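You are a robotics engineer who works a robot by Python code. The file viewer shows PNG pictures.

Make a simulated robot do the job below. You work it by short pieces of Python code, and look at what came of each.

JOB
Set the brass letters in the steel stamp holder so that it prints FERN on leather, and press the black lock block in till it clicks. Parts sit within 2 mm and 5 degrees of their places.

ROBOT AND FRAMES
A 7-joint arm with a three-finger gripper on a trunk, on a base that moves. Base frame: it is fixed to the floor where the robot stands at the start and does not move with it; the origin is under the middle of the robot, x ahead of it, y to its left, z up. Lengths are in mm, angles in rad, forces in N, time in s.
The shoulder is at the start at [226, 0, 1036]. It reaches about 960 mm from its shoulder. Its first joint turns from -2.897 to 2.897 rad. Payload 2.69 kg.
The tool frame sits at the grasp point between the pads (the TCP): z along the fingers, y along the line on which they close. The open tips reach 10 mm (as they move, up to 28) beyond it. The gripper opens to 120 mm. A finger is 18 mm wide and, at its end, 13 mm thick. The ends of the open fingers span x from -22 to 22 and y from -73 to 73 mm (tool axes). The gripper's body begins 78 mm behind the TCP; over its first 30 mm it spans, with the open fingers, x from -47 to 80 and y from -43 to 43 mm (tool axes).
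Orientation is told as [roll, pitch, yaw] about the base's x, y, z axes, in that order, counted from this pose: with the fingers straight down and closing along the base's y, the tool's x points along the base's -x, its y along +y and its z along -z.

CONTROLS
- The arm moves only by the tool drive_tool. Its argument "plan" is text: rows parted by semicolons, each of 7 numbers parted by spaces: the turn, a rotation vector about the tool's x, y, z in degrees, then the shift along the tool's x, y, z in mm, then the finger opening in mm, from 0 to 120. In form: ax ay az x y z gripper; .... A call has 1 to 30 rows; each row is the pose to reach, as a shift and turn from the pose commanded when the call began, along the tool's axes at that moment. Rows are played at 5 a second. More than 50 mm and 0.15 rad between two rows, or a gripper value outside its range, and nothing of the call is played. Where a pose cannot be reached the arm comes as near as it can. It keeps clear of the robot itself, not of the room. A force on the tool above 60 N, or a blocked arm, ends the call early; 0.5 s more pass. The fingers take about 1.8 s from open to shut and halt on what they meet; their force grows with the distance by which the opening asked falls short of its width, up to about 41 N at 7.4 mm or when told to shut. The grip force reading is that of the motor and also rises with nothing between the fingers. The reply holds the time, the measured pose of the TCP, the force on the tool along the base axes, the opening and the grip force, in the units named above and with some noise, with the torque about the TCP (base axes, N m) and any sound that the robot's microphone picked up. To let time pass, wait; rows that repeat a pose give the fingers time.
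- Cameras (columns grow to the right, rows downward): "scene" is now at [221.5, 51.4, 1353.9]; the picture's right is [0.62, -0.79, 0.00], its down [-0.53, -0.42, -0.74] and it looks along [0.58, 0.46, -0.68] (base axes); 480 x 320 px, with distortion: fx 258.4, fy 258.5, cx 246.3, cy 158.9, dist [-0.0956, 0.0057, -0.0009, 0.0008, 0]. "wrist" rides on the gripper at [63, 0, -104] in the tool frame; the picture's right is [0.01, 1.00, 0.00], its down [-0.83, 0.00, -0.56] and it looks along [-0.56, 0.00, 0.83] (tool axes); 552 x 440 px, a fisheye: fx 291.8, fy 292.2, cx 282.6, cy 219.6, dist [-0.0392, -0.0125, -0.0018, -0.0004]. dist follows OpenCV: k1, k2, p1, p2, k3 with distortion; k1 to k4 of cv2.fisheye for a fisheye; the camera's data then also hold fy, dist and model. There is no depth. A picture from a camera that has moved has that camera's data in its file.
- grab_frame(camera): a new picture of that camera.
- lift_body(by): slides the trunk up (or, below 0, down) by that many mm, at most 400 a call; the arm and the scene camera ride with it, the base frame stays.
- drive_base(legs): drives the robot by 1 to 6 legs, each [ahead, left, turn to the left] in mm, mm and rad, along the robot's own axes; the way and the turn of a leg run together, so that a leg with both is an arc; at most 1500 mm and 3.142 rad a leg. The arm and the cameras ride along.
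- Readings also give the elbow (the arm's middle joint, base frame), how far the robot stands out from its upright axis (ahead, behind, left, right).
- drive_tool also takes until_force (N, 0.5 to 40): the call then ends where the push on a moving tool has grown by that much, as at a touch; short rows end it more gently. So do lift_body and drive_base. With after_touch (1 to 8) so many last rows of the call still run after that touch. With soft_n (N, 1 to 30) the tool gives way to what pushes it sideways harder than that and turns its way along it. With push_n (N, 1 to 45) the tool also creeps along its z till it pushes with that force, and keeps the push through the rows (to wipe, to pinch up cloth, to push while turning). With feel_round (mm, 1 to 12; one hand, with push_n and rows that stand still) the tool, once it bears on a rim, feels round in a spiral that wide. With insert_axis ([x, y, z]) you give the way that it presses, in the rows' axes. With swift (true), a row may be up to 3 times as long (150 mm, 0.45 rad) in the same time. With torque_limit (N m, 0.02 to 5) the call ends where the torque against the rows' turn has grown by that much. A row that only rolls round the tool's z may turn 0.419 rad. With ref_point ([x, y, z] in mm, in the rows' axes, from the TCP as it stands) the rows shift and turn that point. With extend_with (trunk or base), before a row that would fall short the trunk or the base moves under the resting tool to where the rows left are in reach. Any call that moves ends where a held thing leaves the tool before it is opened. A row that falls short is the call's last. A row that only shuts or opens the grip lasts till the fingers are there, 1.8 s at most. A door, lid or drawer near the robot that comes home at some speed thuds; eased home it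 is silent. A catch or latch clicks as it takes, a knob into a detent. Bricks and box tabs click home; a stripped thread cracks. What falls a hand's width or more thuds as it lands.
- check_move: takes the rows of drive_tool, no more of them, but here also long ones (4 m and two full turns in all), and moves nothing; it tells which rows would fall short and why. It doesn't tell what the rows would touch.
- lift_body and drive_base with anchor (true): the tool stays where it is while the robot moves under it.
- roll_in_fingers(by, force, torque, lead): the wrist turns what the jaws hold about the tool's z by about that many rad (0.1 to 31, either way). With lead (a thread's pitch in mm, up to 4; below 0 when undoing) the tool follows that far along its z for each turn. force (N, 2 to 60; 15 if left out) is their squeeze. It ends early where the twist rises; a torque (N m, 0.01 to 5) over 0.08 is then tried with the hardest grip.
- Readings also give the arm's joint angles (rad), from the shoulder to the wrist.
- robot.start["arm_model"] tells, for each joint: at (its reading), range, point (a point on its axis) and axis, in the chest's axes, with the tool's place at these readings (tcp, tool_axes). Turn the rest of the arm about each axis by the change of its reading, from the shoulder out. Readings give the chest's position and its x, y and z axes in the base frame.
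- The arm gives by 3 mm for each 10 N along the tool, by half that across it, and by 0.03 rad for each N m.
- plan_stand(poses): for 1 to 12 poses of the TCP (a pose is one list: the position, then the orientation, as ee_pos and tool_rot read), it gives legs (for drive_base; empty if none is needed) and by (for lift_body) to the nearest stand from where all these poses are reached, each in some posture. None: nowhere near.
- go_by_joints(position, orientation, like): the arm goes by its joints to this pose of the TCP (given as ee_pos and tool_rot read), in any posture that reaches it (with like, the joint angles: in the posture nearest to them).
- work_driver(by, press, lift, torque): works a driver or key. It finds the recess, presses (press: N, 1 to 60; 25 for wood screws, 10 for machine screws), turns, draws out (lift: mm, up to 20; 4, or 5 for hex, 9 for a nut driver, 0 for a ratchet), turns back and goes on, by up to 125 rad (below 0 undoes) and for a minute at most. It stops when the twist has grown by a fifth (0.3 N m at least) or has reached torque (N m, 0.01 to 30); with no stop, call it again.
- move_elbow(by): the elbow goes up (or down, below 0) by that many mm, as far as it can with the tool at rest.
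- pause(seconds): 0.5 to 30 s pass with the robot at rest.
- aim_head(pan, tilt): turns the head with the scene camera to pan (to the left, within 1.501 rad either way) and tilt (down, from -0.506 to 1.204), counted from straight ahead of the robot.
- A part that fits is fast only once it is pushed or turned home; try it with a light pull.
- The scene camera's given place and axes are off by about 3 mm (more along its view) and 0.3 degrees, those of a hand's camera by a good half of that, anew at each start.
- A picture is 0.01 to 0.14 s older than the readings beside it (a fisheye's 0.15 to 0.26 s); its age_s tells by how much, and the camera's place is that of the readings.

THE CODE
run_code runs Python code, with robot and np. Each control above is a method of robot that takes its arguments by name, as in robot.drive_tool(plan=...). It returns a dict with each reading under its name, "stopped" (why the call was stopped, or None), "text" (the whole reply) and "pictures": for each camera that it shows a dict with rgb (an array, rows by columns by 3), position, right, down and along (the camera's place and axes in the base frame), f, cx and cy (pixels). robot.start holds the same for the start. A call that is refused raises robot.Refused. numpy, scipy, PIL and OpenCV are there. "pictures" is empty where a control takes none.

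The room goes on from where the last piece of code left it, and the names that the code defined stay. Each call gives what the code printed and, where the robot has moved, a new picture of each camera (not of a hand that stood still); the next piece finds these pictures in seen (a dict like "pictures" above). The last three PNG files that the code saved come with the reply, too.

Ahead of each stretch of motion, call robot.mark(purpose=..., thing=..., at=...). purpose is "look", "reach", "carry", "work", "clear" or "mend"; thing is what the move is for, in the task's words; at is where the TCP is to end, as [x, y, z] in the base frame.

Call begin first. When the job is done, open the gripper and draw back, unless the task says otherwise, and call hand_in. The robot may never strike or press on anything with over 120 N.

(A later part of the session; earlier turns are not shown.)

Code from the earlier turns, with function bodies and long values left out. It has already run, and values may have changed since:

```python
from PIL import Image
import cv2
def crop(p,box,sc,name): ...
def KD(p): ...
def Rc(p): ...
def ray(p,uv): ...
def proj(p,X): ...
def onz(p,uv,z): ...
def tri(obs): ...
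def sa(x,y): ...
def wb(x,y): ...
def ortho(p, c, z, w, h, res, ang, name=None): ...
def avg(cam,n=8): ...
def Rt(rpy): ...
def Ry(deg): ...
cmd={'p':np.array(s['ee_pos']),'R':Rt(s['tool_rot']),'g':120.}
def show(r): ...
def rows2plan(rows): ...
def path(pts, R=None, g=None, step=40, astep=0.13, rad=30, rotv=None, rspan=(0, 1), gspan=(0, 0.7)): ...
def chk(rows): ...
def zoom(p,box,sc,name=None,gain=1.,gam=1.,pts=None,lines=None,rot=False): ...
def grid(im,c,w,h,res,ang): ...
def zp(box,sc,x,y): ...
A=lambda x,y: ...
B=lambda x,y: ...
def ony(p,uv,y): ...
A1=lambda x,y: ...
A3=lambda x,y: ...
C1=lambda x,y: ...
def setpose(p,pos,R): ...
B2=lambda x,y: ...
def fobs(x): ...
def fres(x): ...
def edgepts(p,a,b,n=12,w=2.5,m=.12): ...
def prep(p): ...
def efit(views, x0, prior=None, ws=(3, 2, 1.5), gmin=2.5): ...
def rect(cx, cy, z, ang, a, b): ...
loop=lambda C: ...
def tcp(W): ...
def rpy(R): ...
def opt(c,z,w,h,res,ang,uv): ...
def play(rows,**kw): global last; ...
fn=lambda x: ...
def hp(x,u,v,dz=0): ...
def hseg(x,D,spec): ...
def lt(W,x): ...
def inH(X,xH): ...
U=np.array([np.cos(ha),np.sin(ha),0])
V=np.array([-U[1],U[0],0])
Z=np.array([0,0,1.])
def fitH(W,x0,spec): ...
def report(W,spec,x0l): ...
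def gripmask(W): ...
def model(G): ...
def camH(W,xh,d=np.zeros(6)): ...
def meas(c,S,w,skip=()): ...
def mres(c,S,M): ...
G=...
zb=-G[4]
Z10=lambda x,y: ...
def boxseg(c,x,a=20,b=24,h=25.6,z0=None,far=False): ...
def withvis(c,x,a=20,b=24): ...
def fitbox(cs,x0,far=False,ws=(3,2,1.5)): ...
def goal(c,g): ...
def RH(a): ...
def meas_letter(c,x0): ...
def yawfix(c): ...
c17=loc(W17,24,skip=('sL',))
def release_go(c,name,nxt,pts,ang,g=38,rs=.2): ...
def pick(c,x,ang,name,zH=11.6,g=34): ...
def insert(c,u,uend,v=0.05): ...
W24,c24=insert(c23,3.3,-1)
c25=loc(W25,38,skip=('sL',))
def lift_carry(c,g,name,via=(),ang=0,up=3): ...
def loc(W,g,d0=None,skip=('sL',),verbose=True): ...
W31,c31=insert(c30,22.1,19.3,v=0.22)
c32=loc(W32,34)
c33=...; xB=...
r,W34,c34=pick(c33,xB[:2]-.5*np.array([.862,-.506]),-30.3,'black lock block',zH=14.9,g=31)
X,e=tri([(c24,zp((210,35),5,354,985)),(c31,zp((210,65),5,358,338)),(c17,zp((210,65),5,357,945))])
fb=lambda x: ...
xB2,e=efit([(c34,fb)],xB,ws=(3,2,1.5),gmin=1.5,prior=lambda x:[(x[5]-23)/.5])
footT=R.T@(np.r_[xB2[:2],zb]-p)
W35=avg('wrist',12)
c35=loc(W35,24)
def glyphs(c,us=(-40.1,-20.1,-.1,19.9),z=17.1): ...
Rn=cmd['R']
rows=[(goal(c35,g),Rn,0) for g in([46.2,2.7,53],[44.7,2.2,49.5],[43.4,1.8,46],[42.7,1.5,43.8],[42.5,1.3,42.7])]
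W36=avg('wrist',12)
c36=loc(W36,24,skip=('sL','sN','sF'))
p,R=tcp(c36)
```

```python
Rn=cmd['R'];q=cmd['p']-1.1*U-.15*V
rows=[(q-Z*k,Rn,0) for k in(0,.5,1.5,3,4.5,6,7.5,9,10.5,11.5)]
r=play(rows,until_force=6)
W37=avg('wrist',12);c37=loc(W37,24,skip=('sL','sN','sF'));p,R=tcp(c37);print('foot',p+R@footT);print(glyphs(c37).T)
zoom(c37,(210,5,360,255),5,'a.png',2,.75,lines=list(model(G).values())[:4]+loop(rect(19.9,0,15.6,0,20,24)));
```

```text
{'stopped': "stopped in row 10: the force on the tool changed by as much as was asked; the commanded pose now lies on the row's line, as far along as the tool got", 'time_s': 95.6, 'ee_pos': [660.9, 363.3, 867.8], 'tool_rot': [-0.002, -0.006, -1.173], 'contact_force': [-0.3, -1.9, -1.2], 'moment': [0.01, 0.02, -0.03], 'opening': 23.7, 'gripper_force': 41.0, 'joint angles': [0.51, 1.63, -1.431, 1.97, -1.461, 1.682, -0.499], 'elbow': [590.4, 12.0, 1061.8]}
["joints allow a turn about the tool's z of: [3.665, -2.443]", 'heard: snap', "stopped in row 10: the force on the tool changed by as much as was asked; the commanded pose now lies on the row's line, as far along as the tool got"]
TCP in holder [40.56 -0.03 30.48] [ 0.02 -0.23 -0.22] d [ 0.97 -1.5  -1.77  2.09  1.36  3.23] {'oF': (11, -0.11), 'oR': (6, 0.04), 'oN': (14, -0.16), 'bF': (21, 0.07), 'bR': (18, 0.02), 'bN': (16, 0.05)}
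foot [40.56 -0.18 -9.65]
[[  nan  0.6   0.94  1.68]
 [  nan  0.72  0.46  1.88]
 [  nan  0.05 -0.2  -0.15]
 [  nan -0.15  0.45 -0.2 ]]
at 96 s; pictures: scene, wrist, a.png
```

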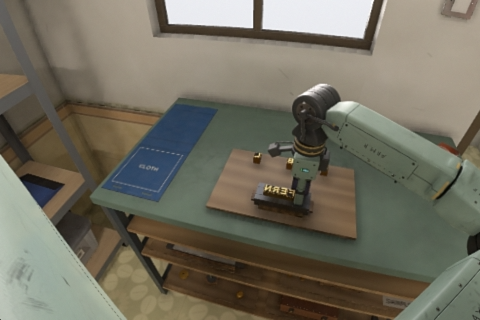

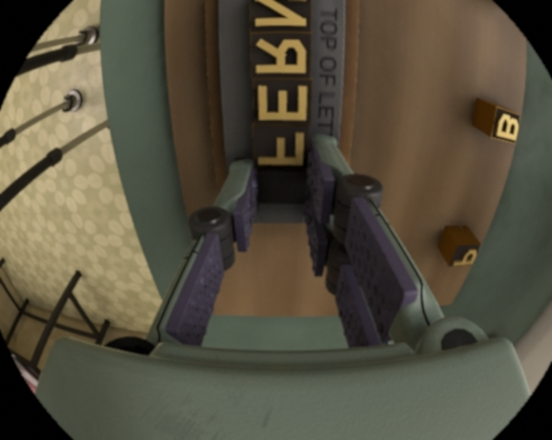

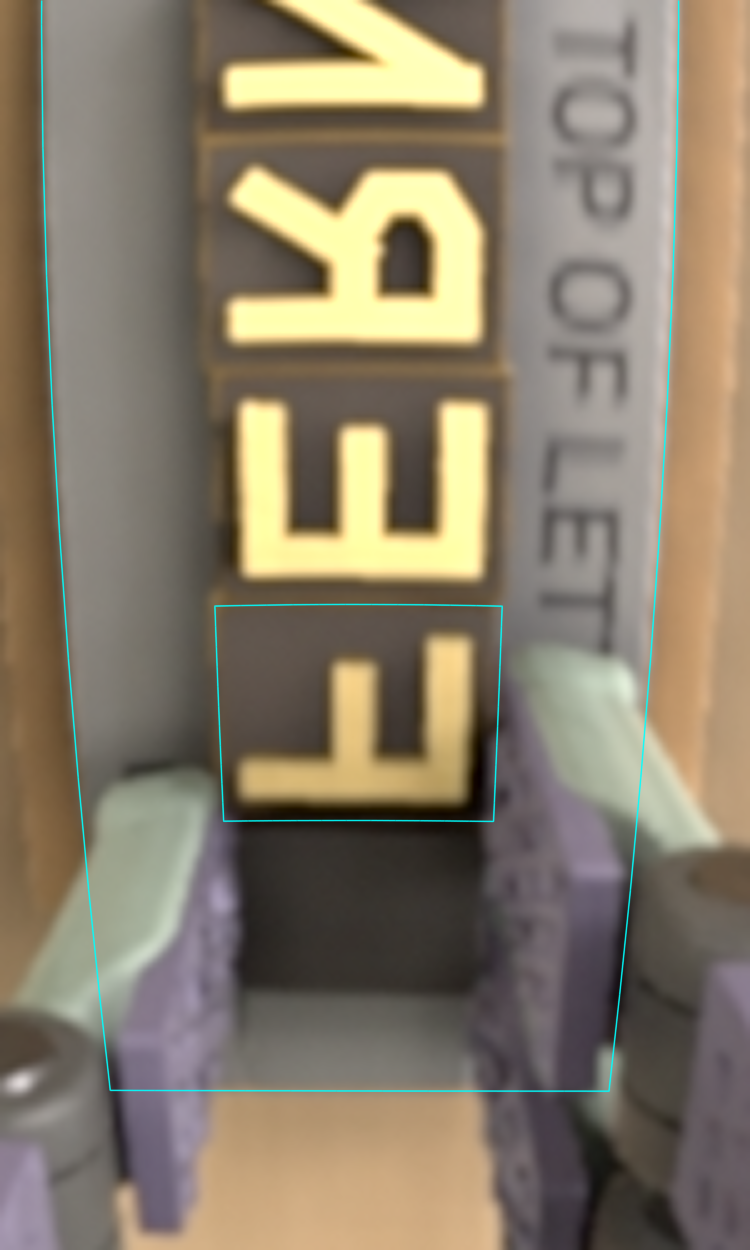

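```python
Rn=cmd['R'];q=cmd['p'].copy()
robot.mark(purpose='work',thing='black lock block',at=list(q))
r=play([(q-Z*k,Rn,0) for k in(1,2,2.8,3.6,4.3,5,5)],until_force=12)
W38=avg('wrist',12);c38=loc(W38,24,skip=('sL','sN','sF'));p,R=tcp(c38);print('foot',p+R@footT)
q=cmd['p'].copy();f0=r['contact_force'][2]
r=play([(q+Z*k,Rn,0) for k in np.arange(.4,4.1,.3)],until_force=float(max(f0,0)+3))
W39=avg('wrist',12);c39=loc(W39,24,skip=('sL','sN','sF'));p,R=tcp(c39);print('foot',p+R@footT)
Image.fromarray(np.hstack([zoom(c,(230,70,335,240),4,None,2,.75) for c in(c37,c38,c39)])).save('a.png')
```

```text
{'stopped': None, 'time_s': 97.2, 'ee_pos': [660.9, 363.3, 867.8], 'tool_rot': [-0.001, -0.006, -1.173], 'contact_force': [-2.4, -2.8, 8.2], 'moment': [0.04, 0.03, -0.08], 'opening': 23.7, 'gripper_force': 40.8, 'joint angles': [0.51, 1.628, -1.431, 1.97, -1.464, 1.681, -0.501], 'elbow': [590.4, 12.0, 1061.8]}
["joints allow a turn about the tool's z of: [3.665, -2.443]"]
TCP in holder [40.57 -0.03 30.45] [ 0.14 -0.18 -0.17] d [ 0.92 -1.6  -1.75  2.26  1.37  3.43] {'oF': (11, -0.11), 'oR': (6, 0.03), 'oN': (14, -0.11), 'bF': (22, -0.02), 'bR': (18, 0.01), 'bN': (16, 0.05)}
foot [40.54 -0.11 -9.67]
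{'stopped': None, 'time_s': 100.0, 'ee_pos': [660.9, 363.3, 867.8], 'tool_rot': [0.001, -0.006, -1.173], 'contact_force': [-2.2, -1.8, -0.4], 'moment': [0.05, -0.09, -0.08], 'opening': 23.7, 'gripper_force': 40.9, 'joint angles': [0.51, 1.63, -1.431, 1.972, -1.464, 1.679, -0.499], 'elbow': [594.3, 12.9, 1061.9]}
["joints allow a turn about the tool's z of: [3.665, -2.443]"]
TCP in holder [40.7  -0.11 30.42] [ 0.32 -0.2  -0.23] d [ 1.4  -1.56 -2.5   6.21  2.55  3.65] {'oF': (11, -0.12), 'oR': (6, 0.01), 'oN': (14, -0.1), 'bF': (22, 0.04), 'bR': (18, -0.01), 'bN': (16, 0.05)}
foot [40.68 -0.06 -9.71]
at 100 s; pictures: scene, wrist, a.png
```

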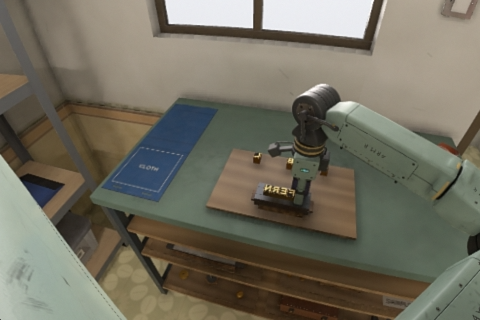

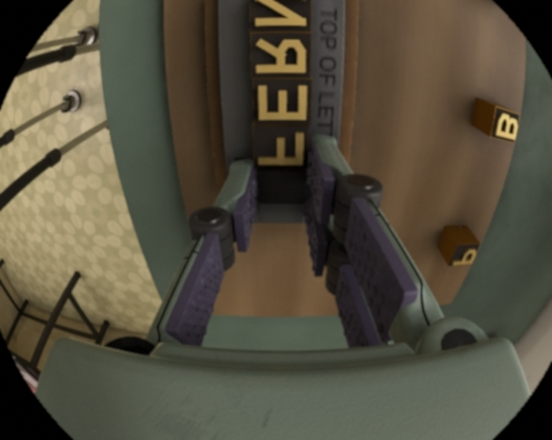

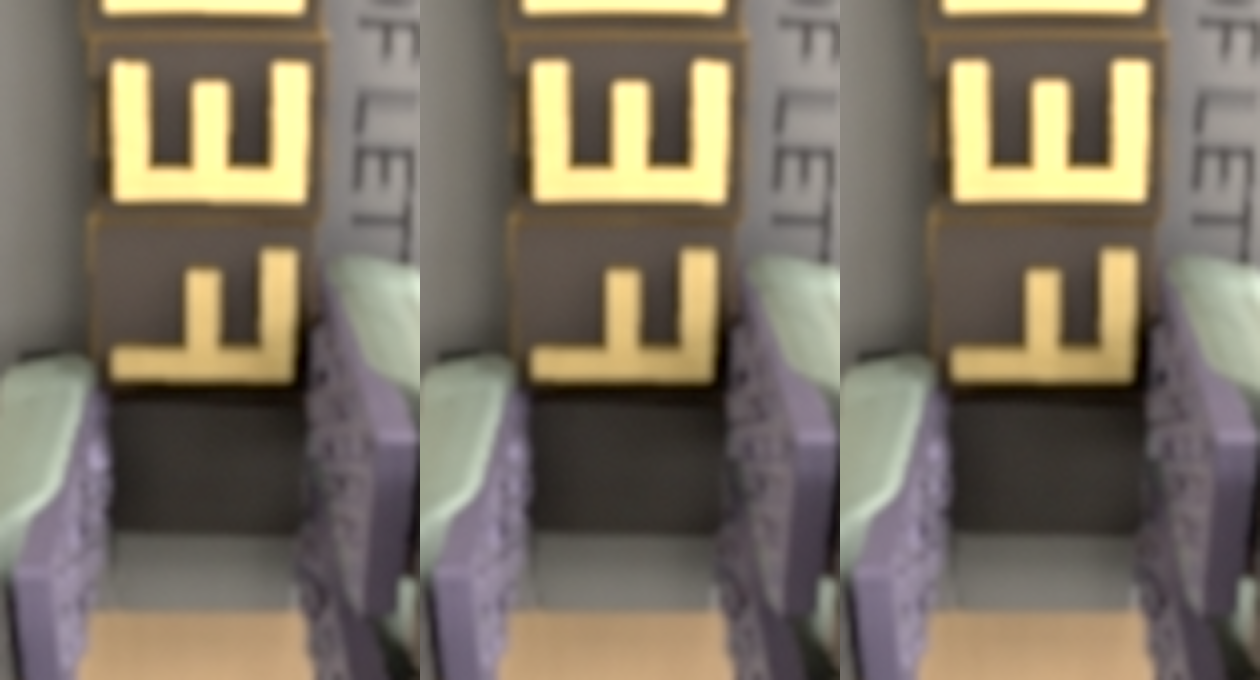

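```python
q=cmd['p'].copy()
r=play([(q+Z*k,Rn,0) for k in(.5,1,1.4,1.8,2.1,2.1,2.1)],until_force=4.5)
W40=avg('wrist',12);c40=loc(W40,24,skip=('sL','sN','sF'));p,R=tcp(c40);print('foot',p+R@footT)
Image.fromarray(np.hstack([zoom(c,(230,70,335,240),4,None,2,.75) for c in(c38,c40)])).save('a.png')
```

```text
{'stopped': None, 'time_s': 101.7, 'ee_pos': [661.7, 363.1, 870.2], 'tool_rot': [0.0, -0.005, -1.169], 'contact_force': [0.8, 0.4, 0.0], 'moment': [0.02, 0.02, -0.02], 'opening': 23.8, 'gripper_force': 40.6, 'joint angles': [0.51, 1.634, -1.428, 1.97, -1.459, 1.682, -0.501], 'elbow': [589.6, 10.9, 1063.4]}
['mean force: [0.25, 0.44, -0.19]', "joints allow a turn about the tool's z of: [3.665, -2.443]", 'heard: pop']
TCP in holder [40.7   0.11 32.62] [ 0.17 -0.27 -0.1 ] d [ 1.34 -0.27 -3.89  1.92  1.45  1.74] {'oF': (11, -0.1), 'oR': (5, -0.02), 'oN': (14, -0.1), 'bF': (22, -0.01), 'bR': (17, -0.02), 'bN': (16, 0.1)}
foot [40.74  0.06 -7.51]
at 102 s; pictures: scene, wrist, a.png
```

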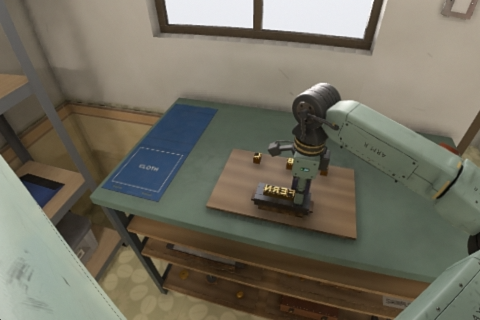

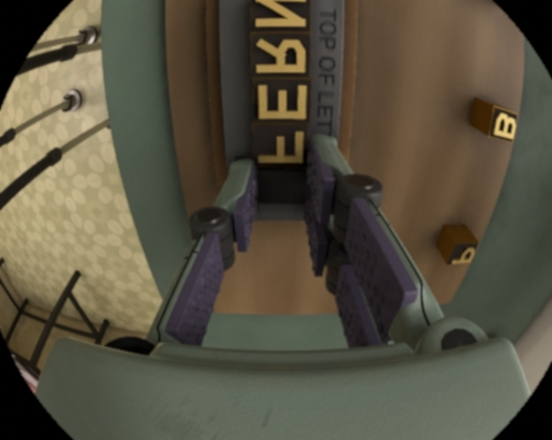

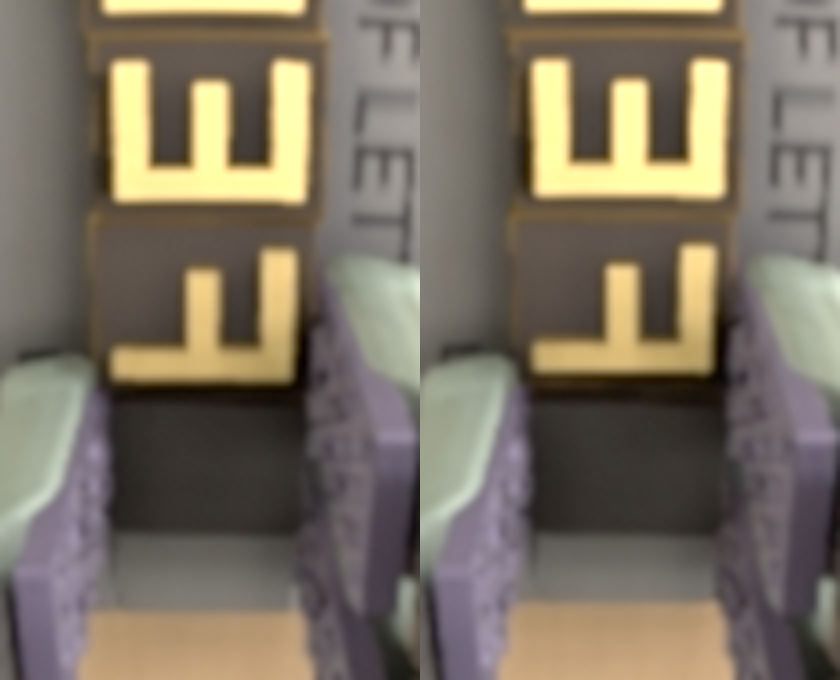

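```python
q=cmd['p'].copy();home=q-2.15*Z-.2*U
robot.mark(purpose='mend',thing='black lock block',at=list(home))
r=play([(q+.4*V+Z*k,Rn,0) for k in(1,4,7.5,9)])
W41=avg('wrist',12);c41=loc(W41,24,skip=('sL','sN','sF'));p,R=tcp(c41);ft=p+R@footT;print('foot',ft);print(glyphs(c41).T)
if abs(ft[0]-40.3)<1.1 and abs(ft[1])<.8:
    r=play([(home+Z*k,Rn,0) for k in(10,8,6,4,2.5,1,-.5,-2,-3.5,-5,-6.2,-7,-7,-7)],until_force=18)
    W42=avg('wrist',12);c42=loc(W42,24,skip=('sL','sN','sF'));p,R=tcp(c42);print('foot',p+R@footT);print(glyphs(c42).T)
    Image.fromarray(np.hstack([zoom(c,(230,70,335,240),4,None,2,.75) for c in(c38,c41,c42)])).save('a.png')
```

```text
{'stopped': None, 'time_s': 102.7, 'ee_pos': [663.4, 365.2, 879.1], 'tool_rot': [0.0, -0.005, -1.169], 'contact_force': [0.1, -1.3, -0.5], 'moment': [0.0, -0.01, 0.0], 'opening': 23.8, 'gripper_force': 41.1, 'joint angles': [0.504, 1.644, -1.414, 1.96, -1.443, 1.693, -0.503], 'elbow': [590.9, 12.3, 1066.7]}
["joints allow a turn about the tool's z of: [3.665, -2.443]"]
TCP in holder [40.15  0.62 40.19] [ 0.2  -0.29 -0.12] d [ 1.98 -1.29 -3.43  4.03  0.13  2.2 ] {'oF': (12, -0.1), 'oN': (15, -0.1), 'bF': (24, 0.01), 'bR': (16, 0.01), 'bN': (16, 0.09)}
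foot [40.19  0.59  0.06]
[[  nan  0.85  1.26  1.97]
 [  nan  0.64  0.47  1.65]
 [  nan  0.35 -0.    0.1 ]
 [  nan -0.15  0.4  -0.2 ]]
{'stopped': None, 'time_s': 105.7, 'ee_pos': [661.2, 362.9, 867.8], 'tool_rot': [0.004, -0.005, -1.171], 'contact_force': [0.5, 0.7, 15.8], 'moment': [-0.07, 0.02, 0.0], 'opening': 23.8, 'gripper_force': 41.1, 'joint angles': [0.511, 1.63, -1.435, 1.972, -1.466, 1.676, -0.501], 'elbow': [590.0, 11.9, 1059.5]}
['mean force: [0.21, -1.15, 16.29]', "joints allow a turn about the tool's z of: [3.665, -2.443]", 'heard: snap']
TCP in holder [40.7  -0.12 30.35] [ 0.39 -0.2  -0.16] d [ 1.21 -0.94 -3.77  3.78  2.69  2.72] {'oF': (11, -0.12), 'oR': (6, 0.02), 'oN': (14, -0.09), 'bF': (23, -0.0), 'bR': (18, 0.01), 'bN': (16, 0.1)}
foot [40.69 -0.02 -9.77]
[[  nan  0.69  0.97  1.71]
 [  nan  0.67  0.47  1.9 ]
 [  nan  0.15 -0.2  -0.1 ]
 [  nan -0.15  0.45 -0.15]]
at 106 s; pictures: scene, wrist, a.png
```

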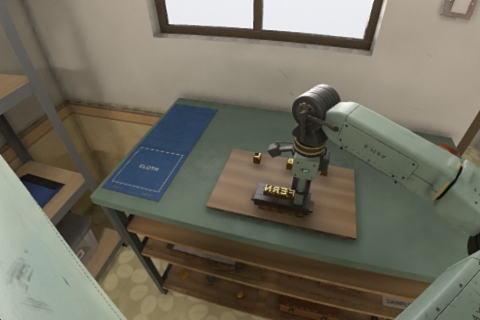

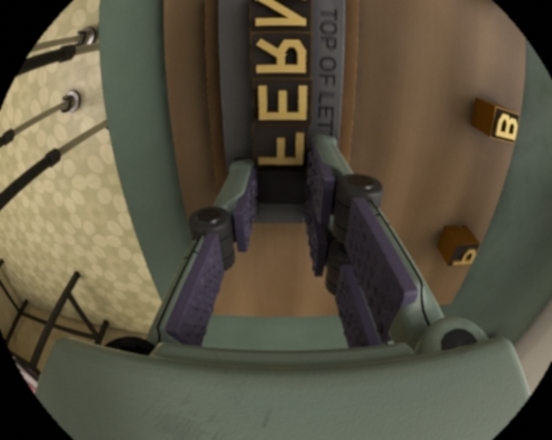

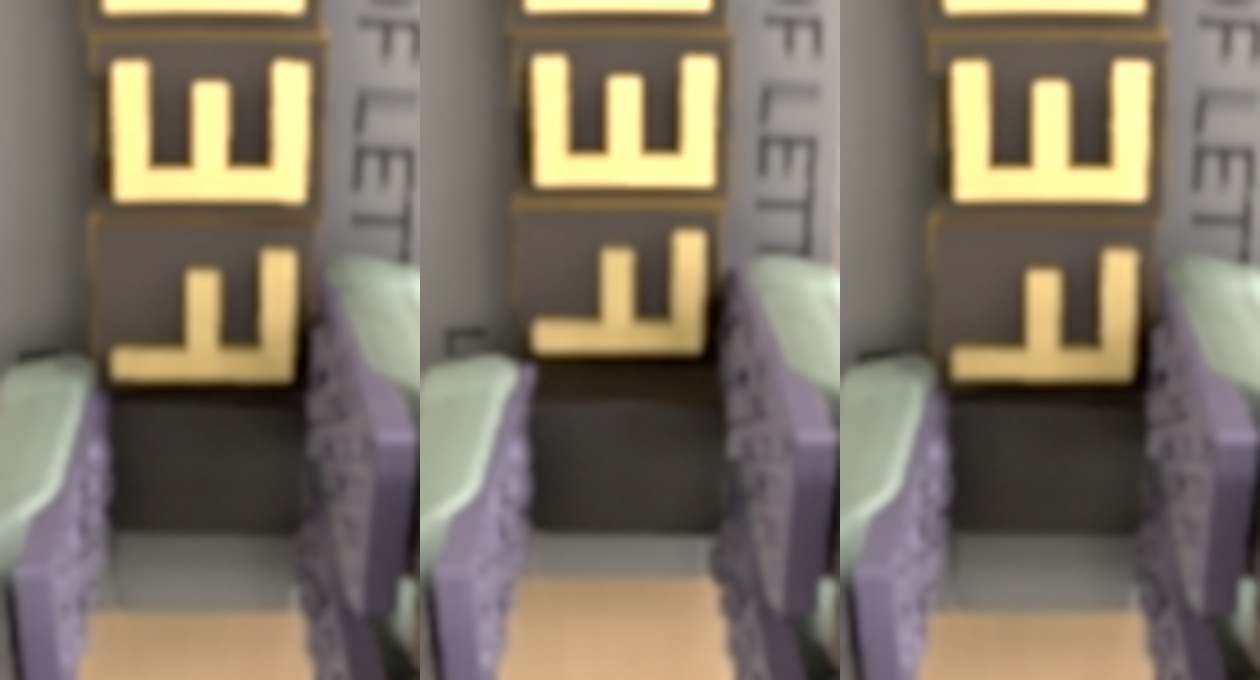

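```python
robot.mark(purpose='work',thing='black lock block',at=list(home))
r=play([(home+Z*k,Rn,0) for k in(-5,-3,-1.5,-.6,-.6,-.6,-.6)])
fz=r['mean force'][2];k=-.6+np.clip((fz+1.4)/2.3,0,1.3);print(fz,k)
if fz>-1 and 'pop' not in r['text']:
    r=play([(home+Z*k,Rn,0)]*5)
W43=avg('wrist',12);c43=loc(W43,24,skip=('sL','sN','sF'));p,R=tcp(c43);print('foot',p+R@footT)
```

```text
{'stopped': None, 'time_s': 107.2, 'ee_pos': [661.2, 363.0, 867.8], 'tool_rot': [0.002, -0.005, -1.171], 'contact_force': [0.5, -0.7, 2.5], 'moment': [0.04, -0.11, -0.01], 'opening': 23.8, 'gripper_force': 40.3, 'joint angles': [0.511, 1.634, -1.433, 1.974, -1.464, 1.676, -0.499], 'elbow': [590.4, 11.8, 1064.2]}
['mean force: [0.63, -0.49, 2.38]', "joints allow a turn about the tool's z of: [3.665, -2.443]"]
2.38 0.7000000000000001
{'stopped': None, 'time_s': 108.3, 'ee_pos': [661.2, 363.0, 867.8], 'tool_rot': [0.002, -0.006, -1.173], 'contact_force': [0.4, -0.2, -2.8], 'moment': [0.06, -0.07, 0.0], 'opening': 23.8, 'gripper_force': 40.8, 'joint angles': [0.511, 1.634, -1.433, 1.974, -1.463, 1.677, -0.499], 'elbow': [590.4, 11.8, 1064.2]}
['mean force: [-0.36, -0.07, -2.69]', "joints allow a turn about the tool's z of: [3.665, -2.443]"]
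TCP in holder [40.7  -0.06 30.39] [ 0.31 -0.19 -0.16] d [ 1.25 -0.97 -3.72  3.95  2.92  2.81] {'oF': (11, -0.11), 'oR': (6, 0.0), 'oN': (14, -0.1), 'bF': (24, 0.01), 'bR': (18, 0.0), 'bN': (16, 0.09)}
foot [40.67 -0.02 -9.74]
at 108 s; pictures: scene, wrist
```

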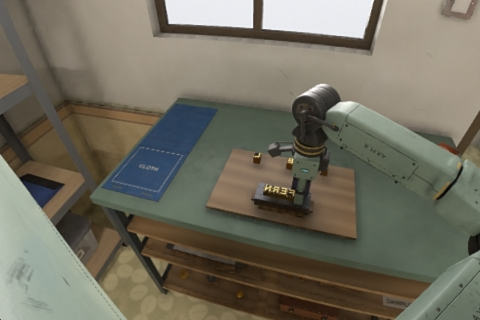

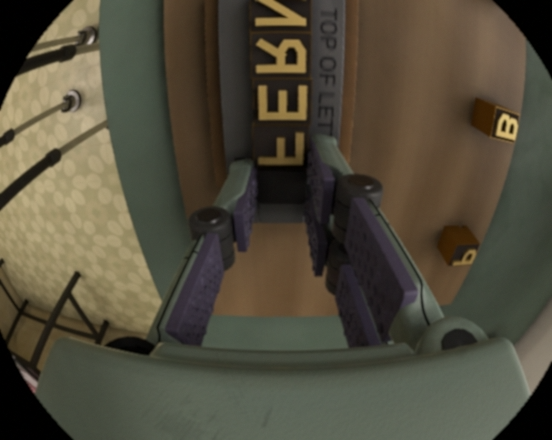

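```python
q=home-.7*Z;end=q+110*Z-35*U
robot.mark(purpose='clear',thing='black lock block',at=list(end))
pre=[(q,Rn,0),(q,Rn,0),(q,Rn,36),(q,Rn,36)]
sv=dict(cmd);cmd['p']=q;cmd['g']=36
rows=path([q+55*Z,end],Rn,70,step=25,rad=20,gspan=(.35,1));cmd.update(sv)
r=play(pre+rows)
W44=avg('wrist',14);c44=loc(W44,70,skip=('sL','sN','sF','sR'));print(glyphs(c44).T)
S44=avg('scene',10)
zoom(c44,(220,60,345,240),6,'a.png',2,.75,lines=sum([loop(rect(u,0,15.6,0,20,24)) for u in(-40.1,-20.1,-.1,19.9)],[])+loop(rect(40.3,0,13.2,0,17.1,22.8)))
ortho(c44,(0,30),16,330,200,.28,np.pi/2,'b.png');zoom(S44,(195,135,370,250),7,'c.png',1.1,.85);
```

```text
{'stopped': None, 'time_s': 111.3, 'ee_pos': [648.6, 395.9, 978.7], 'tool_rot': [0.0, 0.0, -1.171], 'contact_force': [-0.9, -0.8, 0.2], 'moment': [-0.07, 0.01, 0.0], 'opening': 69.6, 'gripper_force': 0.0, 'joint angles': [0.421, 1.834, -1.3, 1.857, -1.239, 1.745, -0.469], 'elbow': [587.9, 49.3, 1141.0]}
["joints allow a turn about the tool's z of: [3.491, -2.443]"]
TCP in holder [  5.22   0.21 138.29] [ 0.35  0.01 -0.22] d [ 2.85 -1.04 -4.5   1.99  1.39  1.25] {'oL': (12, -0.12), 'oF': (23, 0.08), 'oR': (12, -0.4), 'oN': (24, 0.01), 'bF': (22, -0.02), 'bR': (27, -0.0), 'bN': (31, 0.08)}
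[[-0.17  0.45  0.8   1.93]
 [-0.41  0.63  0.61  1.92]
 [-0.2   0.   -0.3  -0.05]
 [-0.4  -0.1   0.55 -0.1 ]]
at 111 s; pictures: scene, wrist, a.png, b.png, c.png
```

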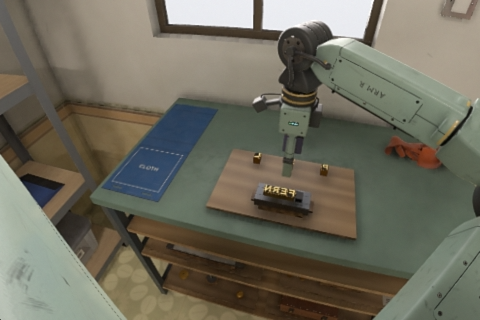

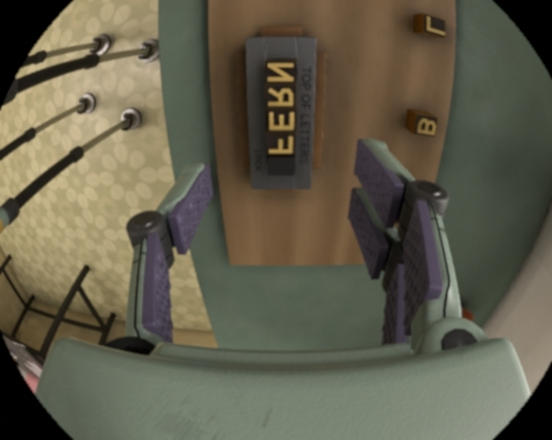

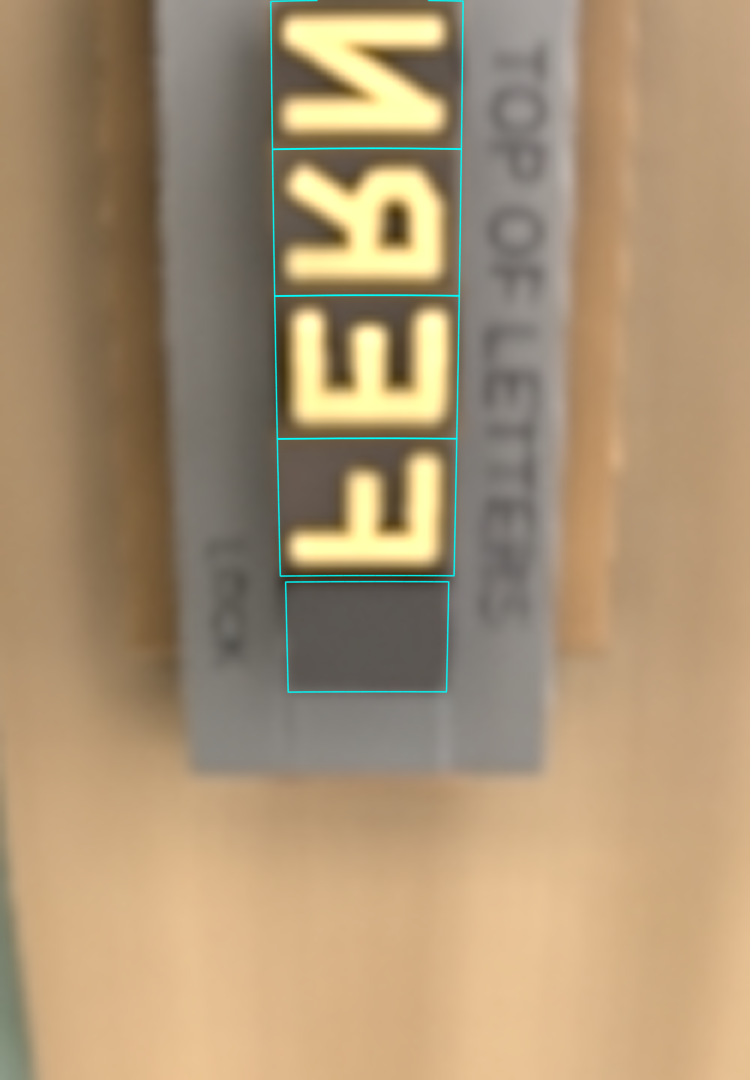

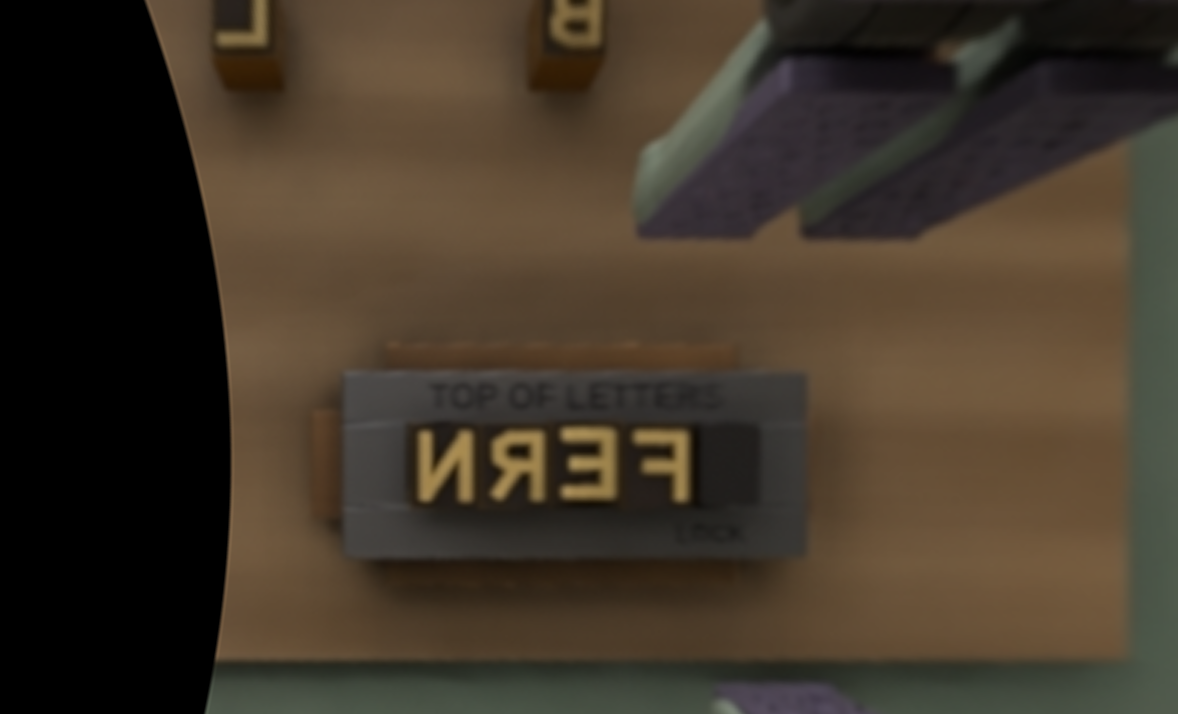

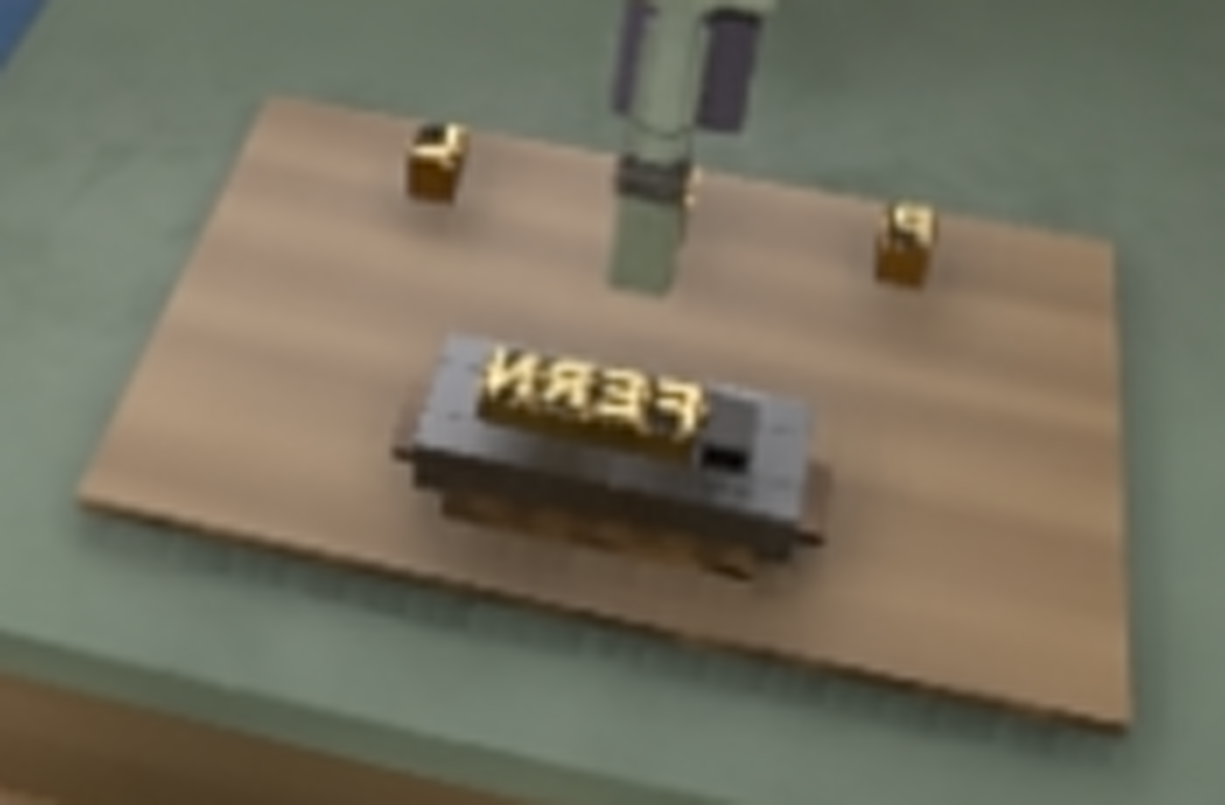

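Request:
hand_in()

```text
Handed in.
```

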